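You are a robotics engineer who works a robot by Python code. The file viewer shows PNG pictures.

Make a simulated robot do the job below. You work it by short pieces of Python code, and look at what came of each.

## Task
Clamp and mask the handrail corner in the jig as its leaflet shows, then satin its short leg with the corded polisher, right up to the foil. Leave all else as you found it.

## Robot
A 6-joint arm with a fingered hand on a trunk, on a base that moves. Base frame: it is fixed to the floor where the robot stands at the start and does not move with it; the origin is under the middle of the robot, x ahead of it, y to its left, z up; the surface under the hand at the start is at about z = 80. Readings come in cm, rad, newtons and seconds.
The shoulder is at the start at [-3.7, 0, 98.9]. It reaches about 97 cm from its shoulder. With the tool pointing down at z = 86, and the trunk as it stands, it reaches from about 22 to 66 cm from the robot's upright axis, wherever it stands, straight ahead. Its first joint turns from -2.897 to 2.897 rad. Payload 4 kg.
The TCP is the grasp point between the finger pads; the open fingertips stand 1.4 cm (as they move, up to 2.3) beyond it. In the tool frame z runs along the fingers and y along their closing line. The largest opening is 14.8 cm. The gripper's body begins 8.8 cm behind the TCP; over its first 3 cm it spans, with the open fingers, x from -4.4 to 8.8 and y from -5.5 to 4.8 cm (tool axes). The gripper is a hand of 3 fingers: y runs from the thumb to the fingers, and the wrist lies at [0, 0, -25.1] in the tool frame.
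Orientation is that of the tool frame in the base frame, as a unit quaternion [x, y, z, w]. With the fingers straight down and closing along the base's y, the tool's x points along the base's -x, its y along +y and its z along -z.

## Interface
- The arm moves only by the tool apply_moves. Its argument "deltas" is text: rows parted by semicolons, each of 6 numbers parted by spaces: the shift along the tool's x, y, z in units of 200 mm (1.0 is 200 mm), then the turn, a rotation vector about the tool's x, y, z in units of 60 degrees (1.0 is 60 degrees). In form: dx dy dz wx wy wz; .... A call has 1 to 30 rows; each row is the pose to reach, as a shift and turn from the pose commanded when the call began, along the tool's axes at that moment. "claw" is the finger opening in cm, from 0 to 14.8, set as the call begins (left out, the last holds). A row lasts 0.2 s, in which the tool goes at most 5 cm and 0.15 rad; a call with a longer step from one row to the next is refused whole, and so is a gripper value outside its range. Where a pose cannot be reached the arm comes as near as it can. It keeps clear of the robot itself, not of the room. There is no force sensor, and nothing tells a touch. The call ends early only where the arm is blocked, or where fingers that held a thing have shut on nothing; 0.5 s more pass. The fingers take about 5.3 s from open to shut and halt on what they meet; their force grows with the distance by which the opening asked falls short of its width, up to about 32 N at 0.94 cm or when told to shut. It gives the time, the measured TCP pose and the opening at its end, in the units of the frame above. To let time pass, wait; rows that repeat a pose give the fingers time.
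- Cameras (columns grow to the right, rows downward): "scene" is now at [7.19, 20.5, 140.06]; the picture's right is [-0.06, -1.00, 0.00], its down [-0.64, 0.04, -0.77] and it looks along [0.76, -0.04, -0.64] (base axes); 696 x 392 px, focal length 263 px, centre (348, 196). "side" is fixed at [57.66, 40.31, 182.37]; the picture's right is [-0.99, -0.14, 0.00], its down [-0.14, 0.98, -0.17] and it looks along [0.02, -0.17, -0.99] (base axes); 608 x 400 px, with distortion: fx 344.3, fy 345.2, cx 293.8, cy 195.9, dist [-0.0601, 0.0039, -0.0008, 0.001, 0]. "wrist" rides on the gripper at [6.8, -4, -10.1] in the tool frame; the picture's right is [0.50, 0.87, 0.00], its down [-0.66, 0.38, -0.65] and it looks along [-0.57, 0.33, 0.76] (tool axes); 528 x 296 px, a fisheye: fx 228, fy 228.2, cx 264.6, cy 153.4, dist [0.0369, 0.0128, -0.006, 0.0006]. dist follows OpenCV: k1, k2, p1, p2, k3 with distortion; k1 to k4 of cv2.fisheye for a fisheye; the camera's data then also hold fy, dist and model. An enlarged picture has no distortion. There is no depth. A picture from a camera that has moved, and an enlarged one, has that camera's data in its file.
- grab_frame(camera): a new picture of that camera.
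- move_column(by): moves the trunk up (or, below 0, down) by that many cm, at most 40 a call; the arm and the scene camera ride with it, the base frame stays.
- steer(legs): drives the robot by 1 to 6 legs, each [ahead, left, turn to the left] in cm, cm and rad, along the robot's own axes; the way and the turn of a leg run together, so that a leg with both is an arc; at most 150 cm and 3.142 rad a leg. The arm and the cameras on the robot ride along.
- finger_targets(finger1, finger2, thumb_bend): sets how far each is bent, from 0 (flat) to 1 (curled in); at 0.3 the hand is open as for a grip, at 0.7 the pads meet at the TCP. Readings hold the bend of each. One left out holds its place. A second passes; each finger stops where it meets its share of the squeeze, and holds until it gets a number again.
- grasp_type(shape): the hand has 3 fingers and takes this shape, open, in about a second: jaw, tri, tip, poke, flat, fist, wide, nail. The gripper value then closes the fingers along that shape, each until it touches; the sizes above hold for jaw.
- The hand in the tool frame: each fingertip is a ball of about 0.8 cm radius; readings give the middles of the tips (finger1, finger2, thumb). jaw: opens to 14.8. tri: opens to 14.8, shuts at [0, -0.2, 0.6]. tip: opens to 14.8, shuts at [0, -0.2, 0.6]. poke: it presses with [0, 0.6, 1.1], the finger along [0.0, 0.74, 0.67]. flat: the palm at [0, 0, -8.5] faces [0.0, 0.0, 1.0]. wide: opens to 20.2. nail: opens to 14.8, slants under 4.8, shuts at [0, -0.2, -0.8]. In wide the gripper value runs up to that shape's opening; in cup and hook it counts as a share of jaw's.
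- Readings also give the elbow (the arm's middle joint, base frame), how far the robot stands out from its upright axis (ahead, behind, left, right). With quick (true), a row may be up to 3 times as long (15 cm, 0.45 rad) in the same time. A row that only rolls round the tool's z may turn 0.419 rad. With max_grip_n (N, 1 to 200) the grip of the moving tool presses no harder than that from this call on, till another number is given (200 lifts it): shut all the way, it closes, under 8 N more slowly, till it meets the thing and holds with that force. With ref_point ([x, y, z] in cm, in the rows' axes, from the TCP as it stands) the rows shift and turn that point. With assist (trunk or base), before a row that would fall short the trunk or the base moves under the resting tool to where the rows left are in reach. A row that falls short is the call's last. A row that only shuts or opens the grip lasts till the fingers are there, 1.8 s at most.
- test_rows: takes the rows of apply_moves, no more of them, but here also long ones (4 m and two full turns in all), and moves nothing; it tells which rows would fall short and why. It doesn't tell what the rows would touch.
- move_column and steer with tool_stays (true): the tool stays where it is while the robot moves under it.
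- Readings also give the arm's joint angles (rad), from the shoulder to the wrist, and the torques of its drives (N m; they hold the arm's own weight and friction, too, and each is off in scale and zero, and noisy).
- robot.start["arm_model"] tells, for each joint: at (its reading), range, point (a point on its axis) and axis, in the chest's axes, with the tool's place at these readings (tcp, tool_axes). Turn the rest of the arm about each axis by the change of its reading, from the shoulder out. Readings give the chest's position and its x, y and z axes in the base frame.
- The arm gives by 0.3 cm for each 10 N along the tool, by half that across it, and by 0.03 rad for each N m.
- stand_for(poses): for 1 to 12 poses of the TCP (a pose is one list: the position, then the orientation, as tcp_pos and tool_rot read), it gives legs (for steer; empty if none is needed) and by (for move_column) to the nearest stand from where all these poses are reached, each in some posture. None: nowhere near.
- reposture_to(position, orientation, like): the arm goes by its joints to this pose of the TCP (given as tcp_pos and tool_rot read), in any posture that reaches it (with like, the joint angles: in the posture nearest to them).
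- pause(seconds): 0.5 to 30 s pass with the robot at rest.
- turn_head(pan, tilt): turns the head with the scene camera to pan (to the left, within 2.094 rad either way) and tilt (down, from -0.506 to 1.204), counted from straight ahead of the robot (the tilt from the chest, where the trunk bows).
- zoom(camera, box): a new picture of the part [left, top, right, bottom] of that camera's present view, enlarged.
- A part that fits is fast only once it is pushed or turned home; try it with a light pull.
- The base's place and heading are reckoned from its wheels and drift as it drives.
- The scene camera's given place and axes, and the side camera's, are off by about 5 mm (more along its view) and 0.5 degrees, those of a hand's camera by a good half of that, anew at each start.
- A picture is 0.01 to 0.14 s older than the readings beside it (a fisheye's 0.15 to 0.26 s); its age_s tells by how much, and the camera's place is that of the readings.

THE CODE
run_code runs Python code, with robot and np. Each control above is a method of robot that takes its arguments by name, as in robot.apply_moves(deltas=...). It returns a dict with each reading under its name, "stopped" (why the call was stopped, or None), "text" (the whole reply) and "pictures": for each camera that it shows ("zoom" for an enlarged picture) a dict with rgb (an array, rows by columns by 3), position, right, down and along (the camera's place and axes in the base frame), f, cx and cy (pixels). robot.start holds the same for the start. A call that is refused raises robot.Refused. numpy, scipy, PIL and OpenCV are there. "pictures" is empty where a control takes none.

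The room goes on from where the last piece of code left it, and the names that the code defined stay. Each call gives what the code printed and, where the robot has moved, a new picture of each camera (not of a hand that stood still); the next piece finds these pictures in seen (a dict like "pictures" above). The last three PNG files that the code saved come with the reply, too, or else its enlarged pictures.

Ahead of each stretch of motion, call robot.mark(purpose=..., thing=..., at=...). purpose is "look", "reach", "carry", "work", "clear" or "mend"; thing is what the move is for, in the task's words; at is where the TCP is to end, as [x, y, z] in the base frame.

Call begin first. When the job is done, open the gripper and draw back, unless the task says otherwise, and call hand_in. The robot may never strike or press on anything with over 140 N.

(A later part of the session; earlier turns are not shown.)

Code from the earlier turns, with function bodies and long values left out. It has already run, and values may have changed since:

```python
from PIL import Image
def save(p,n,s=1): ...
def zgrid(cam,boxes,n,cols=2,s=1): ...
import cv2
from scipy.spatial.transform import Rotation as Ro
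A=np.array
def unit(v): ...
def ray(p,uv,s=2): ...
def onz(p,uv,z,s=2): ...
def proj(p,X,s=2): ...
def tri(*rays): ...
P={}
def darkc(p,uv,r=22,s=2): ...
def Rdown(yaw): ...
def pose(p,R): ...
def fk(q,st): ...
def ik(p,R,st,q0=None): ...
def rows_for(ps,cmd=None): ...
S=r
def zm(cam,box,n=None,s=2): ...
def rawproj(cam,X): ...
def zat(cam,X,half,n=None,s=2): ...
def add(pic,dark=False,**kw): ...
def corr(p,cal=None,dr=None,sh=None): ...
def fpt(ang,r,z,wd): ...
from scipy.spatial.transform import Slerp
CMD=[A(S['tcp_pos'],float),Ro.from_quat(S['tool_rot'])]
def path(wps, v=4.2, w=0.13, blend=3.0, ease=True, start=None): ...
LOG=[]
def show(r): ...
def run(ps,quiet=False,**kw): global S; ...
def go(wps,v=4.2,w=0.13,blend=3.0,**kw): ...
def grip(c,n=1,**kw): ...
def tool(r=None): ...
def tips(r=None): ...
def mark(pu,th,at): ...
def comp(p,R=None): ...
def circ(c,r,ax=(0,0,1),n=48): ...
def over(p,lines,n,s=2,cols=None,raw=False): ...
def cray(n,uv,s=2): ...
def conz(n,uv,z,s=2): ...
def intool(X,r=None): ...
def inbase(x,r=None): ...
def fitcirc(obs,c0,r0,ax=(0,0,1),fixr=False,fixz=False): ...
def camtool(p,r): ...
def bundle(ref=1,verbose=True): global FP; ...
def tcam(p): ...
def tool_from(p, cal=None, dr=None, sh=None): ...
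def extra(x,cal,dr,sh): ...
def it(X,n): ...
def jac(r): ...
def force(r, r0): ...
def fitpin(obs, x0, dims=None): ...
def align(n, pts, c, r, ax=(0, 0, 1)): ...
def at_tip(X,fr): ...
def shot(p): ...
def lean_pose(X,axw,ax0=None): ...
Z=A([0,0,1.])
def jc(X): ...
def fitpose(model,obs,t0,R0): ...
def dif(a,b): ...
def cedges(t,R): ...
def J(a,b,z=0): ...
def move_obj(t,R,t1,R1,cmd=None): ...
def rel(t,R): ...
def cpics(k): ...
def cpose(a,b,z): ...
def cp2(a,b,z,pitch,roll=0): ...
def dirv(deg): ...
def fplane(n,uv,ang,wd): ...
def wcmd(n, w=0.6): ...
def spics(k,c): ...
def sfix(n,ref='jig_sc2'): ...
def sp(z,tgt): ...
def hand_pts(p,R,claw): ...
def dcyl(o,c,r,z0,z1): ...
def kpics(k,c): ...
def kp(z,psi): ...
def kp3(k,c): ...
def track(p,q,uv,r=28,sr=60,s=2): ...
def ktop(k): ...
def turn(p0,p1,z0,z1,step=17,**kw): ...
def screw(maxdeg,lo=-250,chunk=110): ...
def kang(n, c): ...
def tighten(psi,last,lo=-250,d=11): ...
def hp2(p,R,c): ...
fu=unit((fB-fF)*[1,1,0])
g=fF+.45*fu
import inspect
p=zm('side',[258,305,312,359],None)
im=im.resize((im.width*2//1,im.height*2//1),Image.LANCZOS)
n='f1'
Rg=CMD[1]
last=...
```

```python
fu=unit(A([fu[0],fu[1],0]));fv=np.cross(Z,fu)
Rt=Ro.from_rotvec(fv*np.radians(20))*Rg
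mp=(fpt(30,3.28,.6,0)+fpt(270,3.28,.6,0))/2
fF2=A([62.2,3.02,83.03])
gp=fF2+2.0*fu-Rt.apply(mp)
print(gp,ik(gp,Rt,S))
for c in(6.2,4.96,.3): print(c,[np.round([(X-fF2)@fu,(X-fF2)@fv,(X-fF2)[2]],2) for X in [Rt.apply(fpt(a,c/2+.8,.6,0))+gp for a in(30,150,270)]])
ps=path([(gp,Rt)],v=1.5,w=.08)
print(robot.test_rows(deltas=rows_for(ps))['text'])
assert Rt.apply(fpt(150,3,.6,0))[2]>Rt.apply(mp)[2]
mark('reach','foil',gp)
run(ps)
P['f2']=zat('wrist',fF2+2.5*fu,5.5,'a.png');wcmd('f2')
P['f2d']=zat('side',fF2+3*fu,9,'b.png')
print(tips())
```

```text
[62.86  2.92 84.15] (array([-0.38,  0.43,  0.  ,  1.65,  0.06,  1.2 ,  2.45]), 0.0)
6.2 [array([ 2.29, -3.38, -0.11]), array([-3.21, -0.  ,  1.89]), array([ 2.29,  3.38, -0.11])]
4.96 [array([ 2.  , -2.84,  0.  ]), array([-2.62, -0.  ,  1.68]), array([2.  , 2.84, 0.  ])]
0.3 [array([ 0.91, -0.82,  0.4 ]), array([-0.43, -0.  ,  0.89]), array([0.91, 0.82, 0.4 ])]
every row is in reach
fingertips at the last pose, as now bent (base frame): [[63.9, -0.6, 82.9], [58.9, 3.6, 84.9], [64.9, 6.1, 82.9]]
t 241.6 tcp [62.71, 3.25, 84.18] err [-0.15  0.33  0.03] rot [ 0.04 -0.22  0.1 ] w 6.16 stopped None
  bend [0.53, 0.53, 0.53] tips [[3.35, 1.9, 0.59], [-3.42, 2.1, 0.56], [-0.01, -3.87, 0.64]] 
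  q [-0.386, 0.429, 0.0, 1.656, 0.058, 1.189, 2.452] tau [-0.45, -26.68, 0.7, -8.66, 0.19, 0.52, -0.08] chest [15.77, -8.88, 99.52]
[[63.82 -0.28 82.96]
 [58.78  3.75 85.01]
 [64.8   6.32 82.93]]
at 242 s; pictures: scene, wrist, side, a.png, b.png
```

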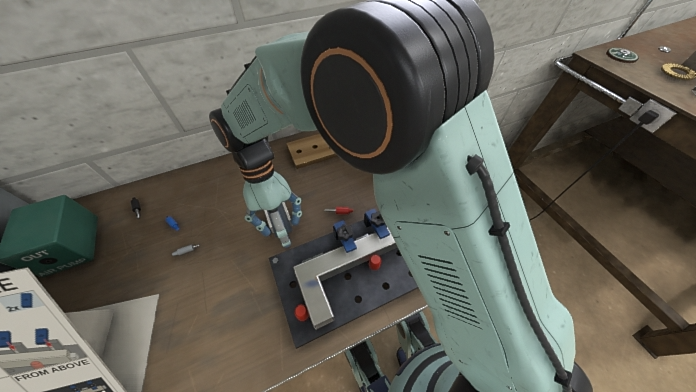

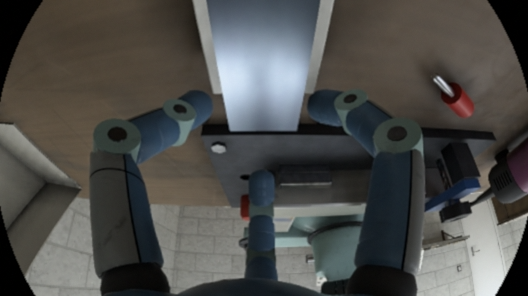

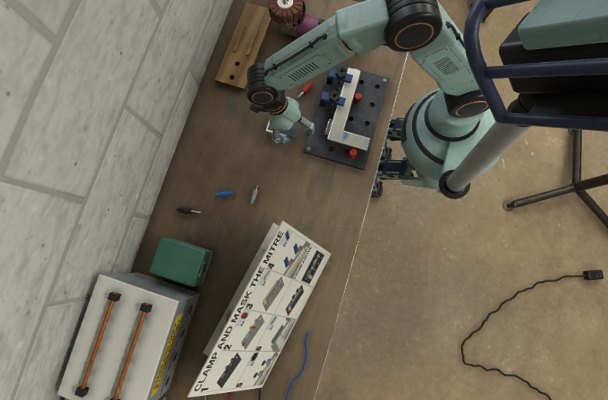

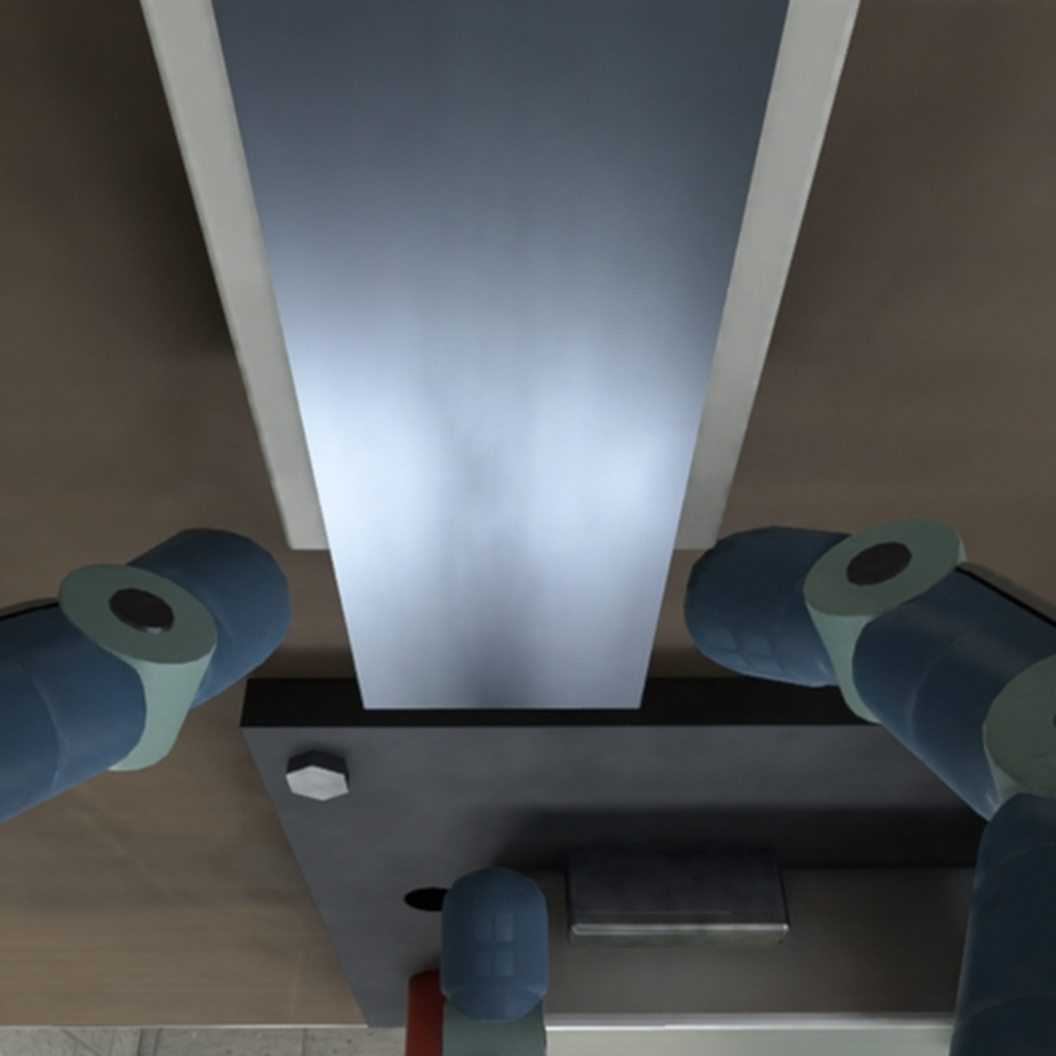

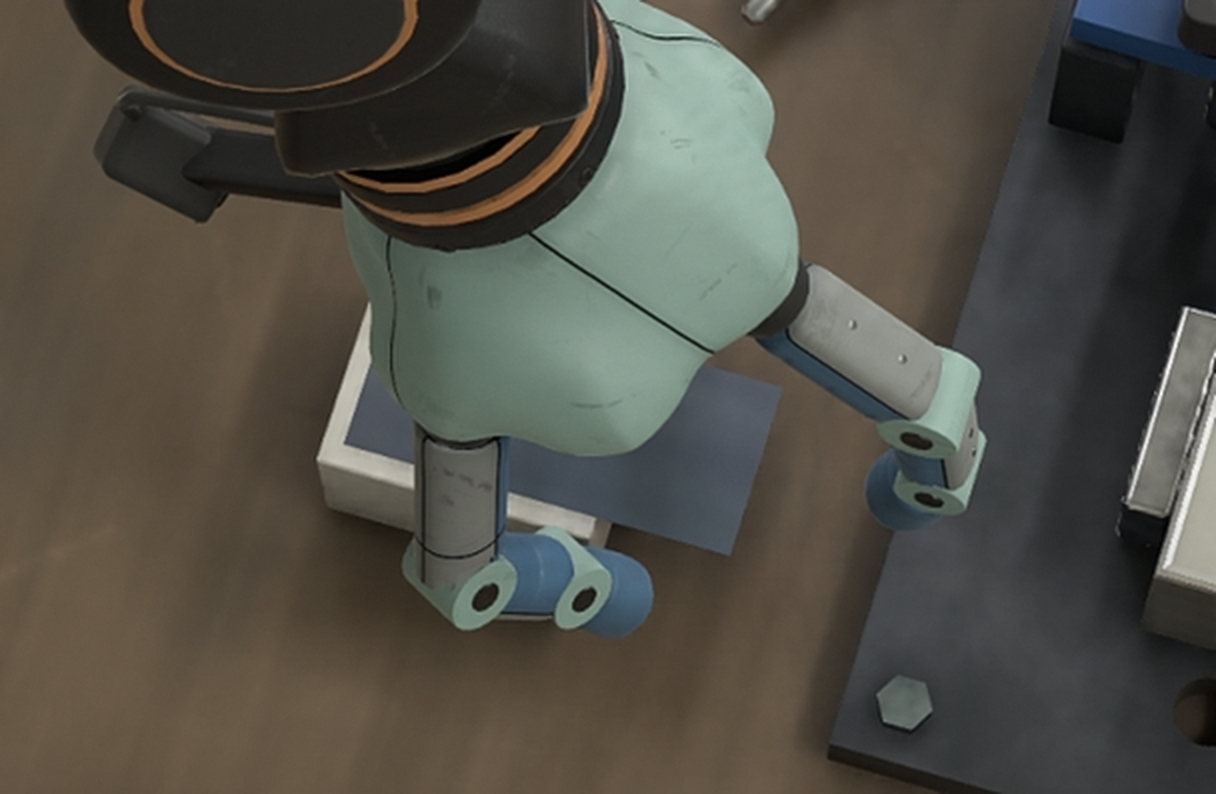

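```python
n='f2'
X={k:conz(n,uv,z) for k,uv,z in[('fFL',(364,709),83.0),('fFR',(640,709),83.0),('L',(214,0),83),('R',(789,0),83),('bFL',(289,549),82.93)]}
for k in X:print(k,np.round([(X[k]-fF2)@fu,(X[k]-fF2)@fv],2))
q=corr(P[n])
t=.6*CMD[0]+.4*tool()[0]
L=[]
for a in(30,150,270):
    c=Rt.apply(fpt(a,3.9,.6,0))+t;print(proj(q,c),c)
    L.append([c+.8*(np.cos(u)*q['right']+np.sin(u)*q['down']) for u in np.linspace(0,6.29,30)])
over(P[n],L,'a.png')
for k,a,b in[('FL',(404,646),(364,709)),('FR',(644,646),(640,709)),('bFL',(352,463),(289,549))]: print(k,tri(cray('f1',a),cray('f2',b)))
print(tri(cray('f2d',(730,554)),cray('f2',(364,709))),tri(cray('f2d',(780,387)),cray('f2',(640,709))))
print('thumb',tri(cray('f2d',(613,593)),cray('f2',(228,598))),'f2',tri(cray('f2d',(905,488)),cray('f2',(495,920))))
```

```text
fFL [0.12 1.97]
fFR [ 0.13 -2.12]
L [8.6  1.91]
R [ 8.62 -2.06]
bFL [3.32 2.45]
[747.8  612.17] [63.88 -0.54 82.93]
[490.27 918.24] [58.97  3.65 84.93]
[224.85 611.26] [64.93  6.14 82.93]
FL (array([62.36,  5.06, 82.8 ]), [0.01, 0.01])
FR (array([61.71,  0.91, 82.8 ]), [0.02, 0.02])
bFL (array([65.55,  5.11, 82.6 ]), [0.03, 0.03])
(array([62.53,  5.04, 82.89]), [0.05, 0.05]) (array([61.97,  0.98, 82.93]), [0.09, 0.09])
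thumb (array([64.96,  6.2 , 82.67]), [0.09, 0.09]) f2 (array([58.85,  3.67, 84.88]), [0.08, 0.08])
at 242 s; pictures: a.png
```

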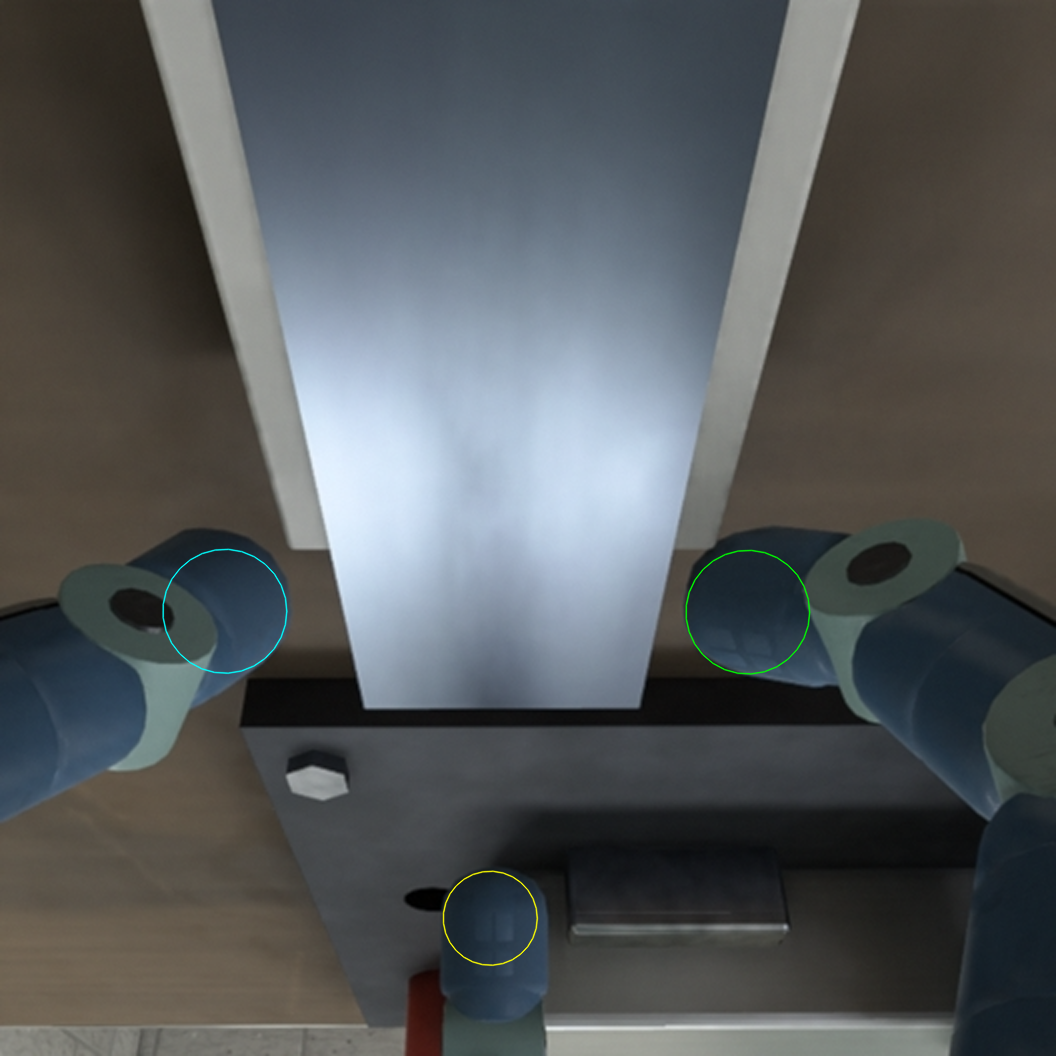

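```python
gp=gp-.15*fv
mark('reach','foil',gp)
run([(gp,Rt)]*6,claw=0.3,max_grip_n=6)
P['f3']=zat('wrist',fF2+2.5*fu,6.5,'a.png');wcmd('f3')
P['f3d']=zat('side',fF2+3*fu,9,'b.png')
print(tips())
```

```text
t 243.3 tcp [62.76, 2.9, 84.22] err [-0.07  0.13  0.07] rot [ 0.04 -0.22  0.1 ] w 4.16 stopped None
  bend [0.57, 0.64, 0.57] tips [[2.8, 1.62, 0.61], [-1.72, 1.05, 0.64], [0.09, -3.19, 0.62]] 
  q [-0.382, 0.428, 0.0, 1.66, 0.058, 1.187, 2.449] tau [-0.12, -26.24, 0.61, -8.5, -0.14, 0.6, -0.03] chest [15.76, -8.87, 99.52]
[[63.63 -0.07 83.1 ]
 [60.67  3.17 84.3 ]
 [64.52  5.38 83.07]]
at 243 s; pictures: scene, wrist, side, a.png, b.png
```

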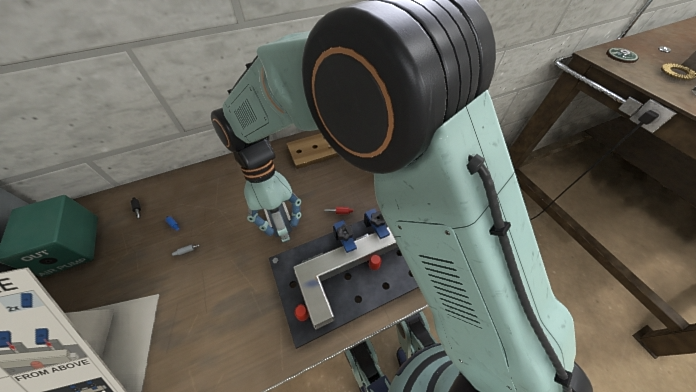

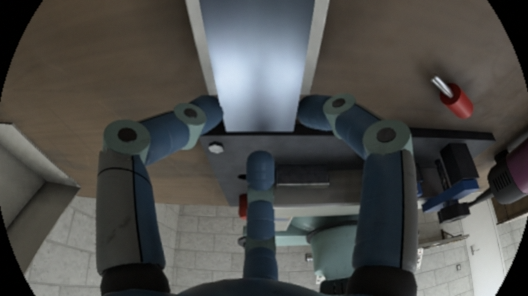

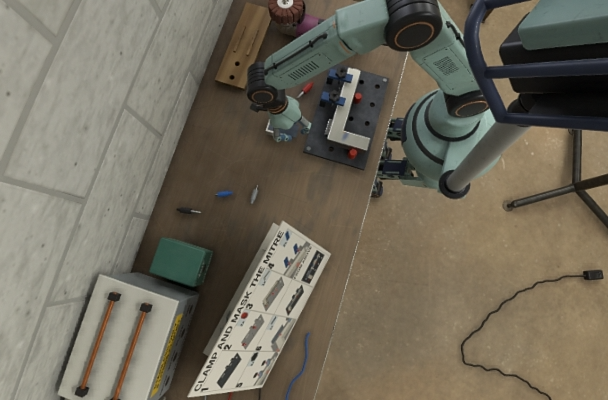

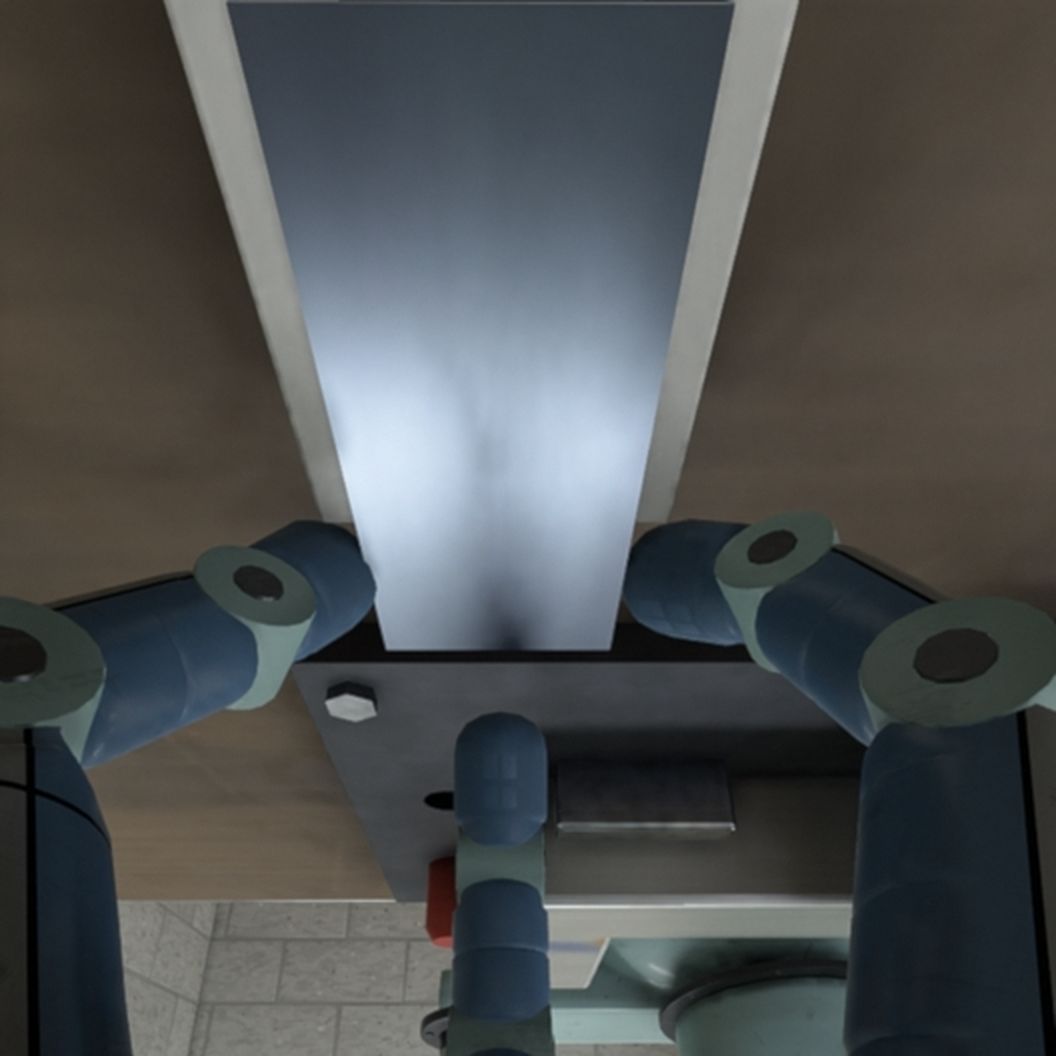

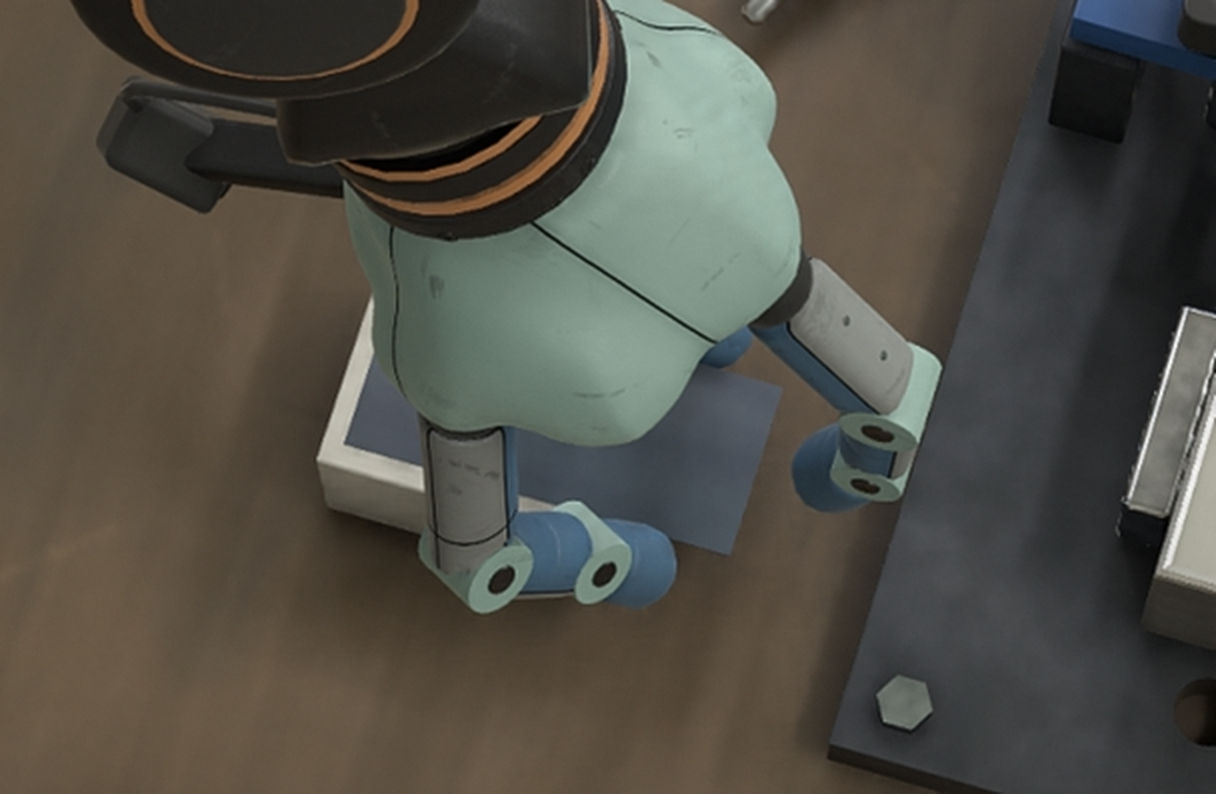

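```python
mark('carry','foil',J(8.9,-6.5,5.2))
go([(gp+[0,0,2.5],Rt)],v=.8)
P['f4']=zat('wrist',fF2+2.5*fu+[0,0,2.5],7.5,'a.png');wcmd('f4')
P['f4d']=zat('side',fF2+3*fu,9,'b.png')
P['f4s']=zat('scene',fF2+3*fu,9,'c.png')
print(tips())
```

```text
t 245.0 tcp [62.8, 2.83, 86.8] err [-0.03  0.06  0.15] rot [ 0.04 -0.22  0.1 ] w 1.35 stopped None
  bend [0.65, 0.69, 0.65] tips [[1.46, 0.78, 0.62], [-0.76, 0.4, 0.61], [0.02, -1.6, 0.65]] 
  q [-0.384, 0.391, 0.0, 1.639, 0.056, 1.243, 2.456] tau [-0.36, -25.85, 0.73, -9.04, 0.08, 0.51, -0.01] chest [15.76, -8.87, 99.52]
[[63.19  1.35 85.92]
 [61.8   3.02 86.52]
 [63.55  4.11 85.91]]
at 245 s; pictures: scene, wrist, side, a.png, b.png, c.png
```

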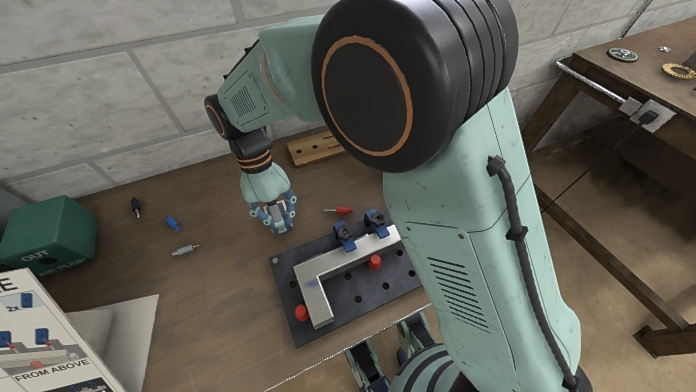

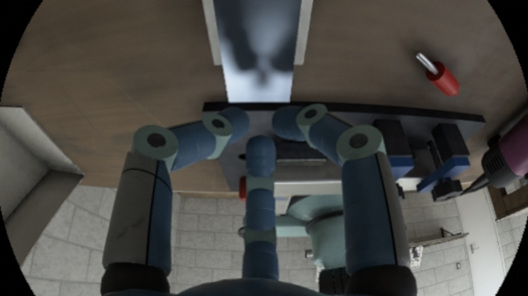

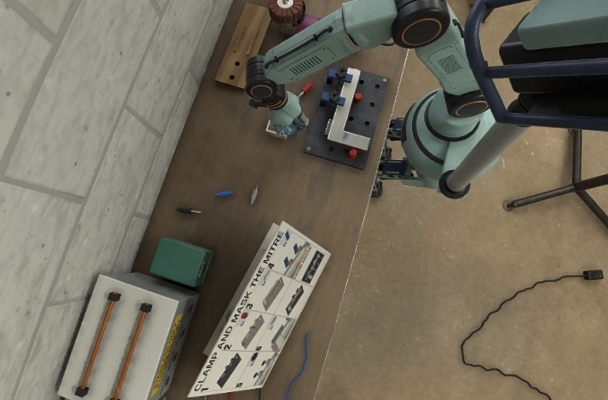

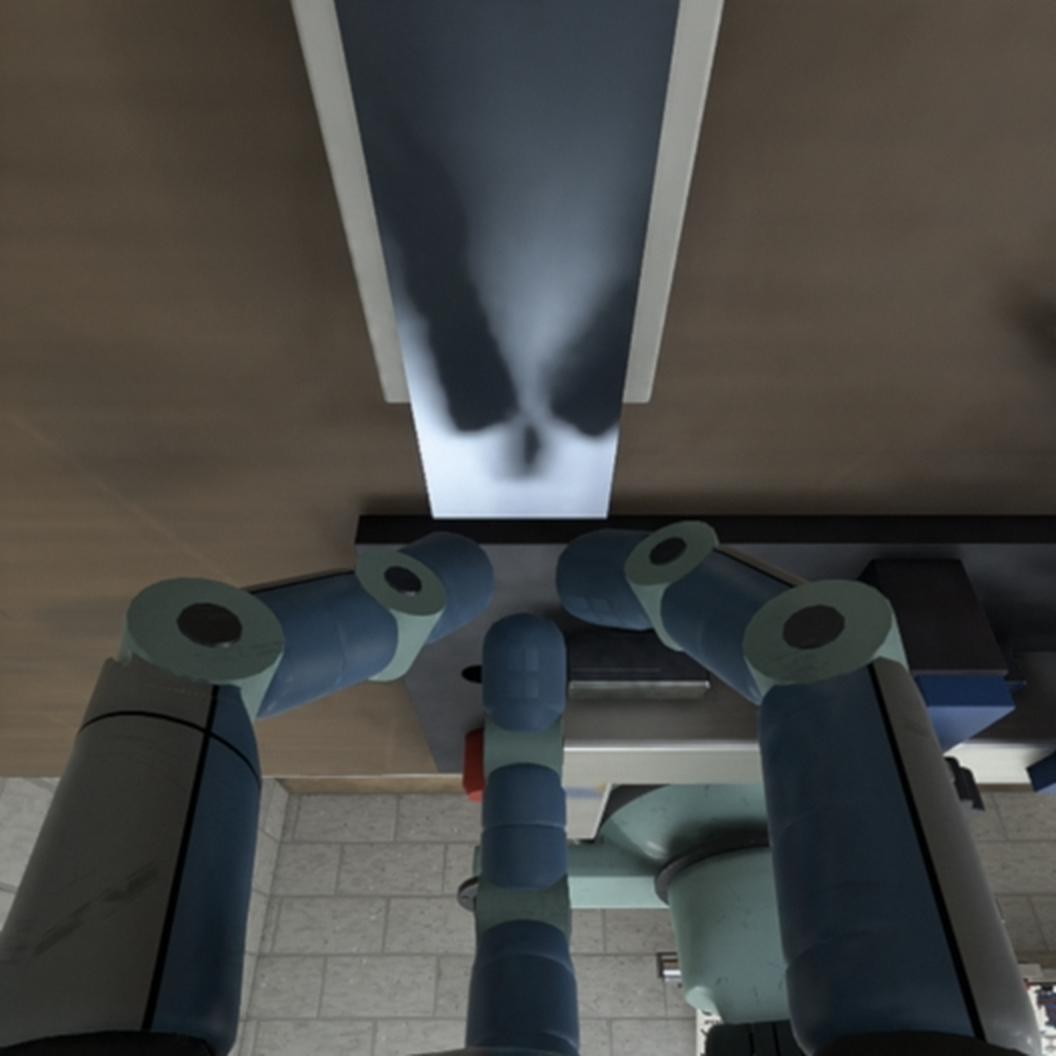

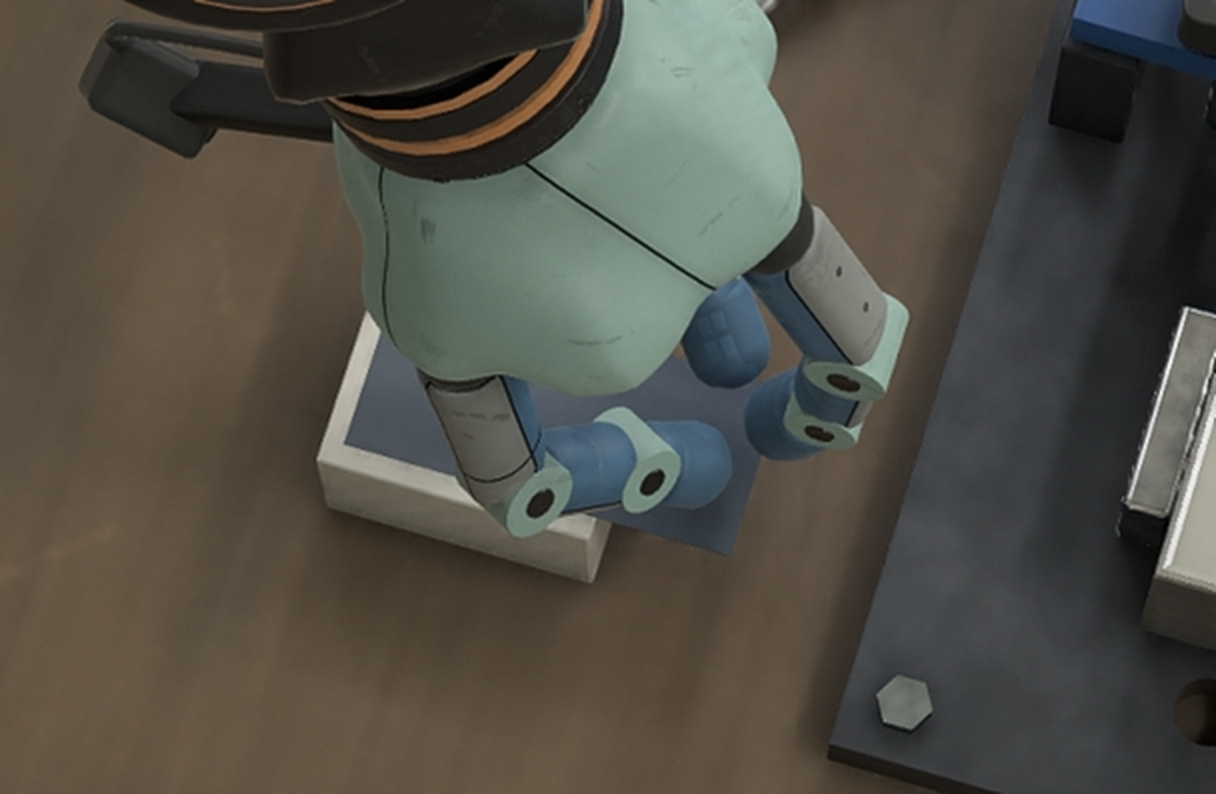

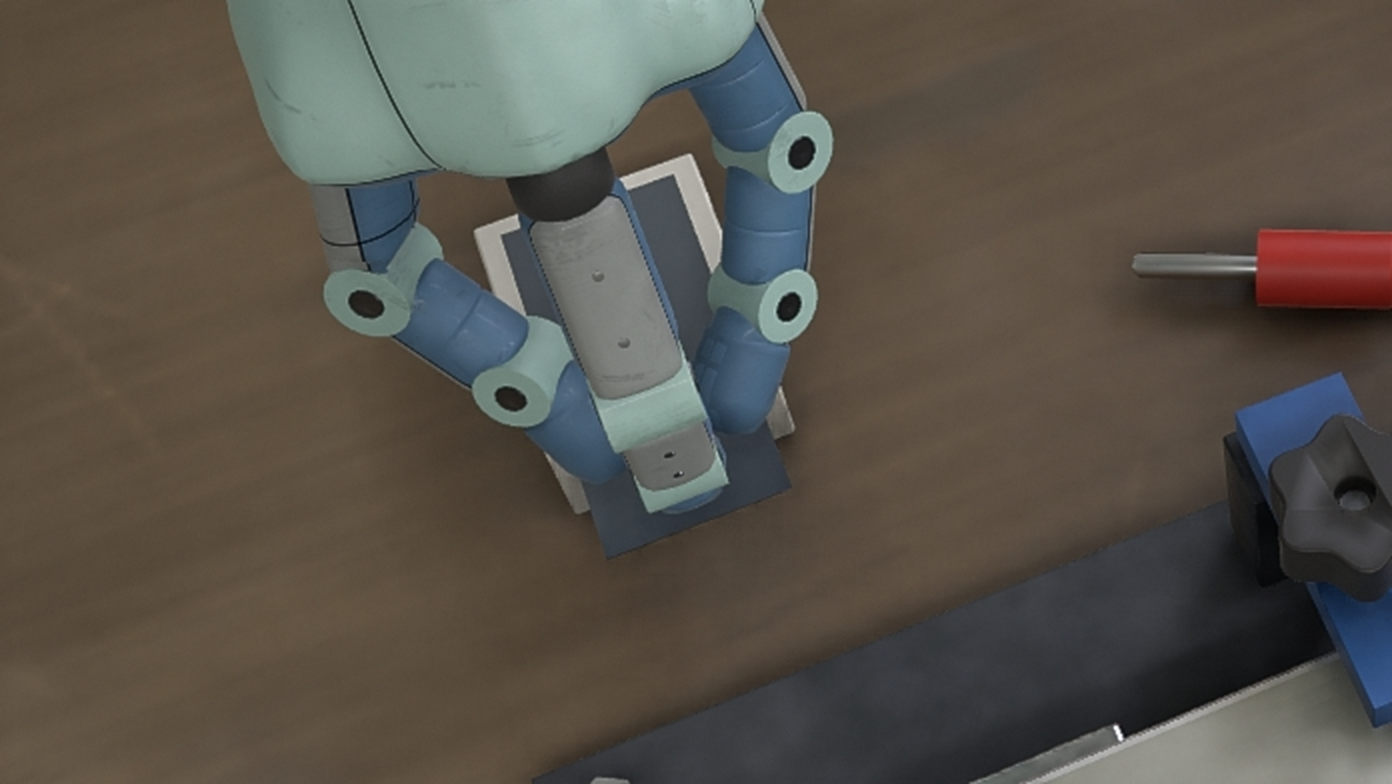

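```python
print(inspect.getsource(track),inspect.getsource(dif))
for n in('f3d','f4d'):
    for uv in[(730,554),(345,443),(318,460)]:
        a=cv2.cvtColor(P['f2d']['rgb'],cv2.COLOR_RGB2GRAY).astype(np.float32);b=cv2.cvtColor(P[n]['rgb'],cv2.COLOR_RGB2GRAY).astype(np.float32)
ims=[P[n]['rgb'][200:300,150:400] for n in('f2d','f3d','f4d')]
save(np.vstack(ims),'a.png',4)
P['f5']=zat('wrist',fF2+8*fu,3.5,'b.png')
P['f5s']=zat('scene',fF2+1*fu,4,'c.png')
```

```text
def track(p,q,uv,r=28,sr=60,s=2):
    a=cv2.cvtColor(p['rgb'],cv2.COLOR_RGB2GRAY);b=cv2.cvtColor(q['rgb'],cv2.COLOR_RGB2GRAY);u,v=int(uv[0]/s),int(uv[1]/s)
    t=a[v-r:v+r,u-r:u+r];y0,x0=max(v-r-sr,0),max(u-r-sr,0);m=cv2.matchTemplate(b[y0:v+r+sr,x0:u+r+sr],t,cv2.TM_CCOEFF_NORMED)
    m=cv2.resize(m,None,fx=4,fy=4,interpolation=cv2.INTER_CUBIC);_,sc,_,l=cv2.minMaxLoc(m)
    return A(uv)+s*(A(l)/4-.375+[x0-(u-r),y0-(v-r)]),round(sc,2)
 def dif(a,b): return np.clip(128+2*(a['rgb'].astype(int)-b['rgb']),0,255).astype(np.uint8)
at 245 s; pictures: a.png, b.png, c.png
```

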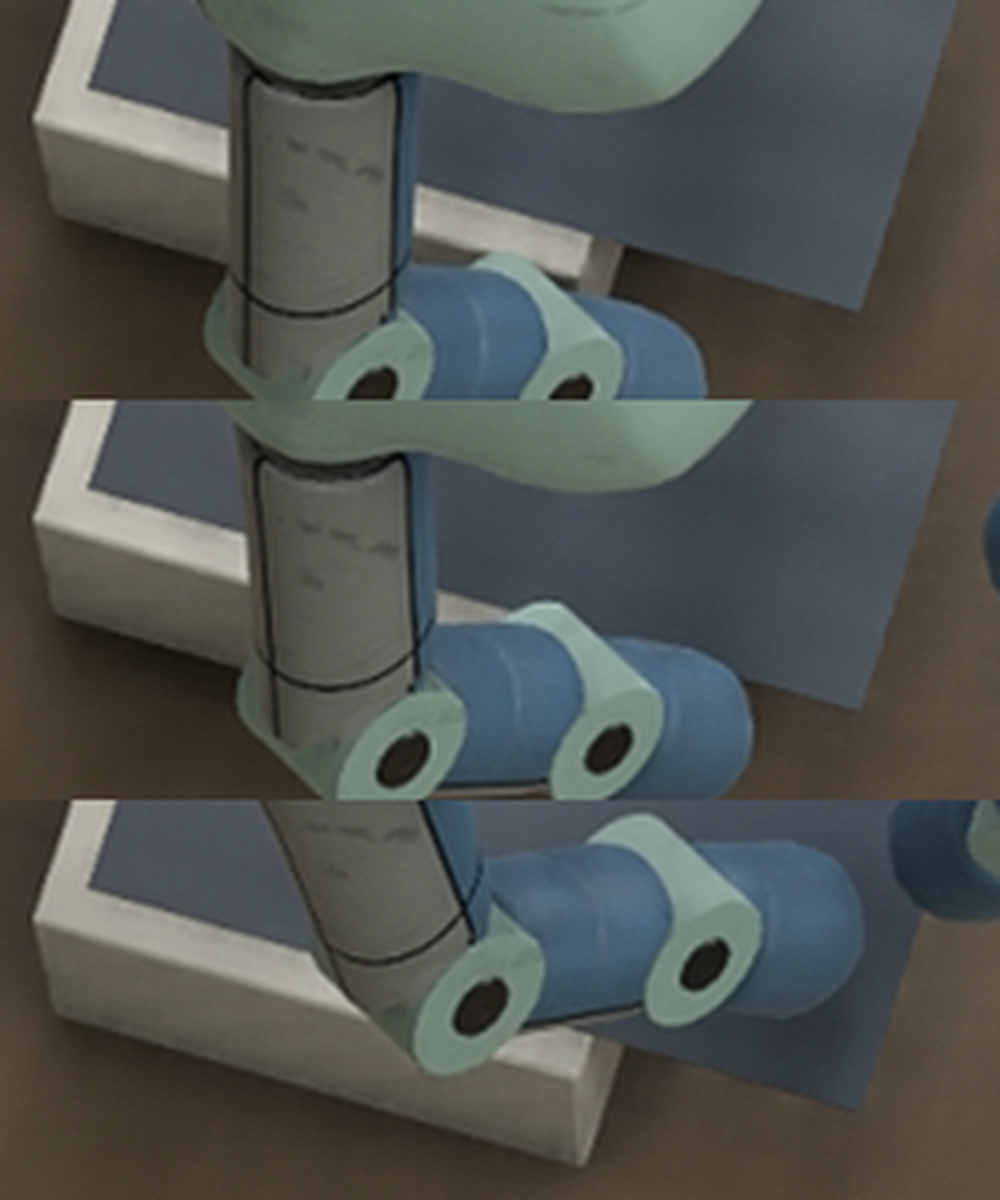

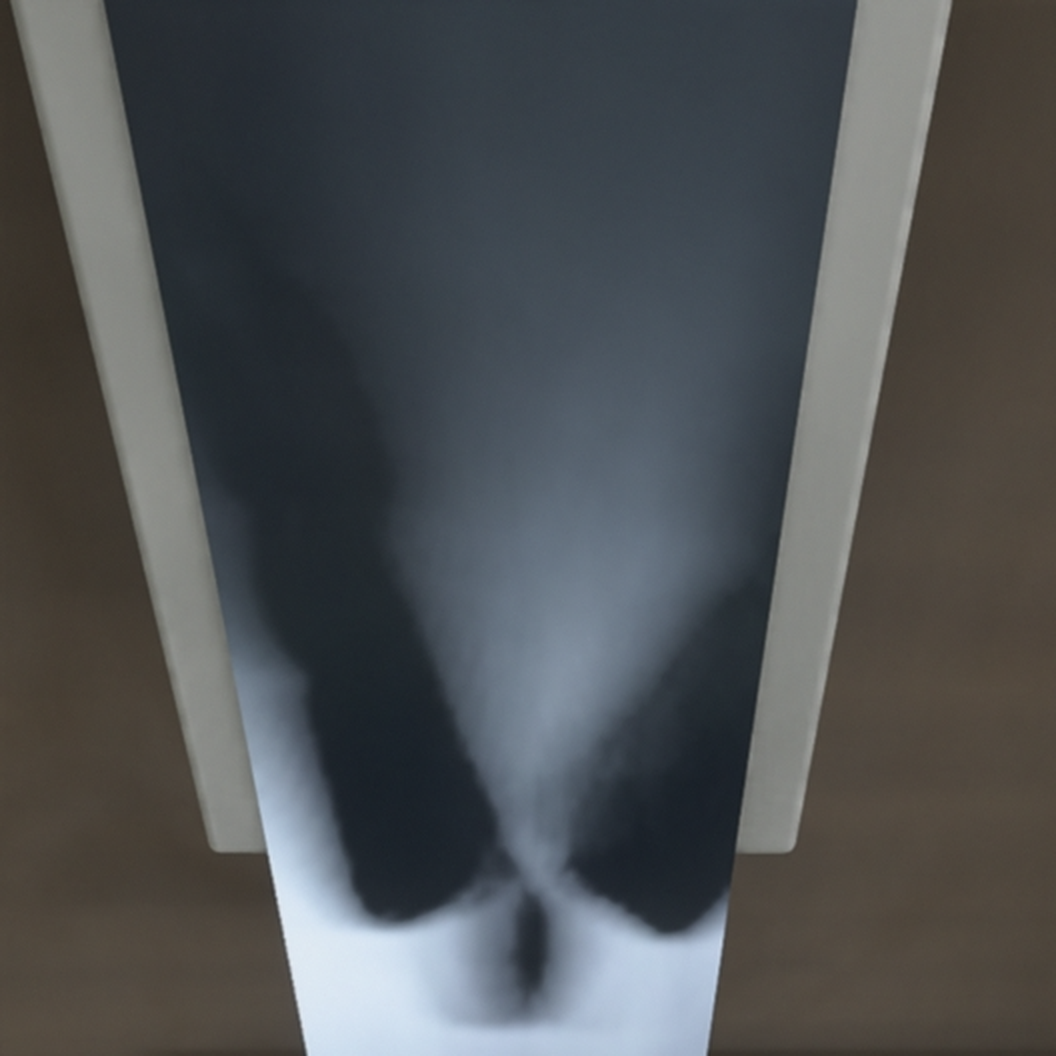

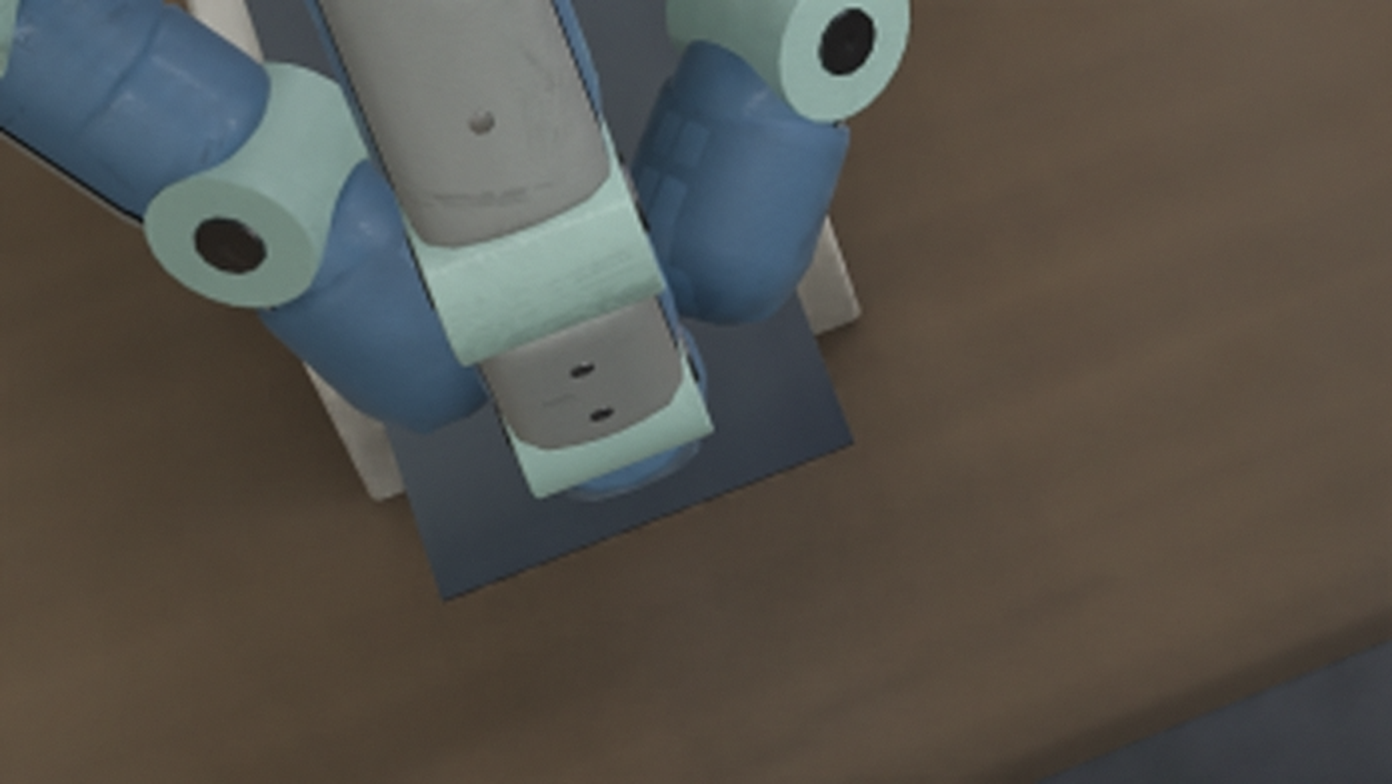

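```python
Rt=Ro.from_rotvec(fv*np.radians(25))*Rg
gp=fF2+2.0*fu-.15*fv+[0,0,-.33]-Rt.apply(mp)
mark('mend','foil',gp)
p0,R0=CMD
sl=Slerp([0,1],Ro.concatenate([R0,Rt]))
us=[.03,.07,.12,.18,.25,.33,.43,.55,.7,.85,.95,1]
run([(p0+(gp-p0)*u,sl(u)) for u in us],claw=6.0,max_grip_n=16)
r0=S
grip(0.3,n=9)
P['f6']=zat('wrist',fF2+2.5*fu,6.5,'a.png');wcmd('f6')
P['f6d']=zat('side',fF2+3*fu,9,'b.png')
P['f6s']=zat('scene',fF2+1*fu,5,'c.png')
print(tips(),force(S,r0))
```

```text
t 247.9 tcp [62.9, 2.86, 83.88] err [-0.03  0.11 -0.06] rot [-0.06 -0.33 -0.09] w 6.02 stopped None
  bend [0.54, 0.54, 0.54] tips [[3.27, 1.88, 0.59], [-3.32, 1.9, 0.55], [-0.03, -3.8, 0.56]] 
  q [-0.365, 0.489, 0.0, 1.578, 0.084, 1.29, 2.424] tau [-0.16, -27.74, 0.86, -7.85, 0.14, 0.51, -0.06] chest [15.76, -8.87, 99.52]
time_s: 250.8
tcp_pos: [62.88, 2.85, 83.88]
tool_rot: [0.921, -0.325, -0.21, 0.039]
gripper_width: 2.44
shape: jaw
bend: [0.62, 0.68, 0.62]
fingertips: [[1.91, 1.1, 0.59], [-0.99, 0.59, 0.67], [-0.03, -2.15, 0.64]]
joint angles: [-0.365, 0.489, 0.0, 1.58, 0.084, 1.288, 2.424]
joint torques: [-0.7, -27.9, 1.02, -8.36, 0.14, 0.6, -0.08]
elbow: [44.88, -5.98, 125.81]
joints allow a turn about the tool's z of: [0.524, -5.411]
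trunk travel left (down, up): [-13.8, 17.9]
robot x, y, heading: [22.16, -9.92, -0.159]
stands out: [54.7, 31.7, 35.4, 26.0]
chest position: [15.76, -8.88, 99.52]
chest axes: [[0.9678, -0.1524, -0.2005], [0.1555, 0.9878, 0.0], [0.198, -0.0312, 0.9797]]
head pan, tilt: [-0.422, 0.951]
stopped in row 4: the held thing left the tool; the commanded pose is now the measured one
Traceback (most recent call last):
  File "code92", line 9, in <module>
    grip(0.3,n=9)
    ~~~~^^^^^^^^^
  File "code17", line 38, in grip
    def grip(c,n=1,**kw): return run([tuple(CMD)]*n,claw=c,**kw)
                                 ~~~^^^^^^^^^^^^^^^^^^^^^^^^^^^^
  File "code17", line 34, in run
    print(r['text']);raise RuntimeError('stopped')
                     ^^^^^^^^^^^^^^^^^^^^^^^^^^^^^
RuntimeError: stopped
at 251 s; pictures: scene, wrist, side
```

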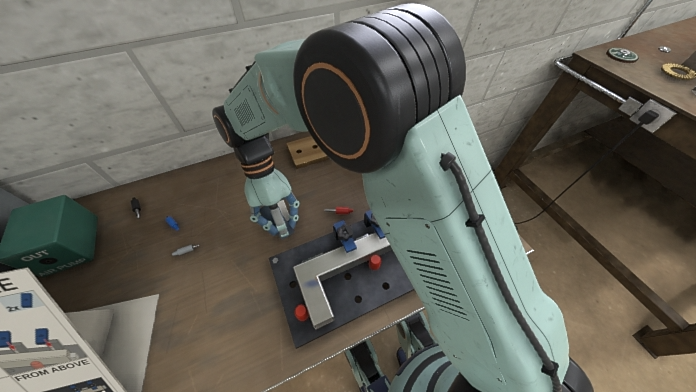

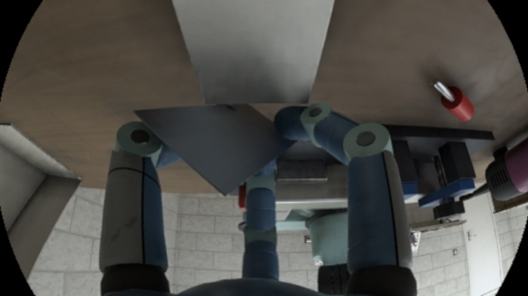

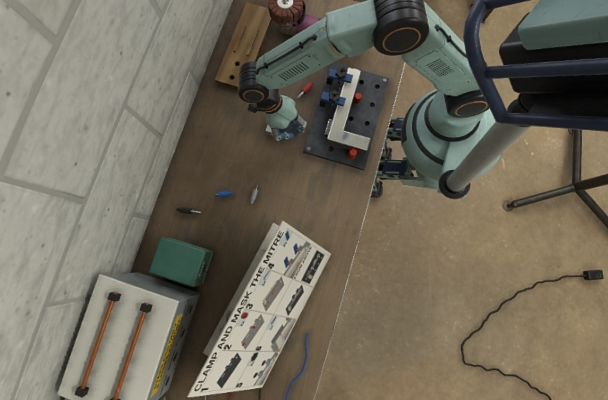

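```python
CMD[0],CMD[1]=tool()
P['g1']=zat('wrist',fF2+2.5*fu+[0,0,1],7.5,'a.png');wcmd('g1')
P['g1d']=zat('side',fF2+3*fu,9,'b.png')
P['g1s']=zat('scene',fF2+2*fu,7,'c.png')
print(tips())
```

```text
[[63.33  0.85 82.88]
 [61.57  3.04 83.75]
 [63.85  4.6  82.86]]
at 251 s; pictures: a.png, b.png, c.png
```

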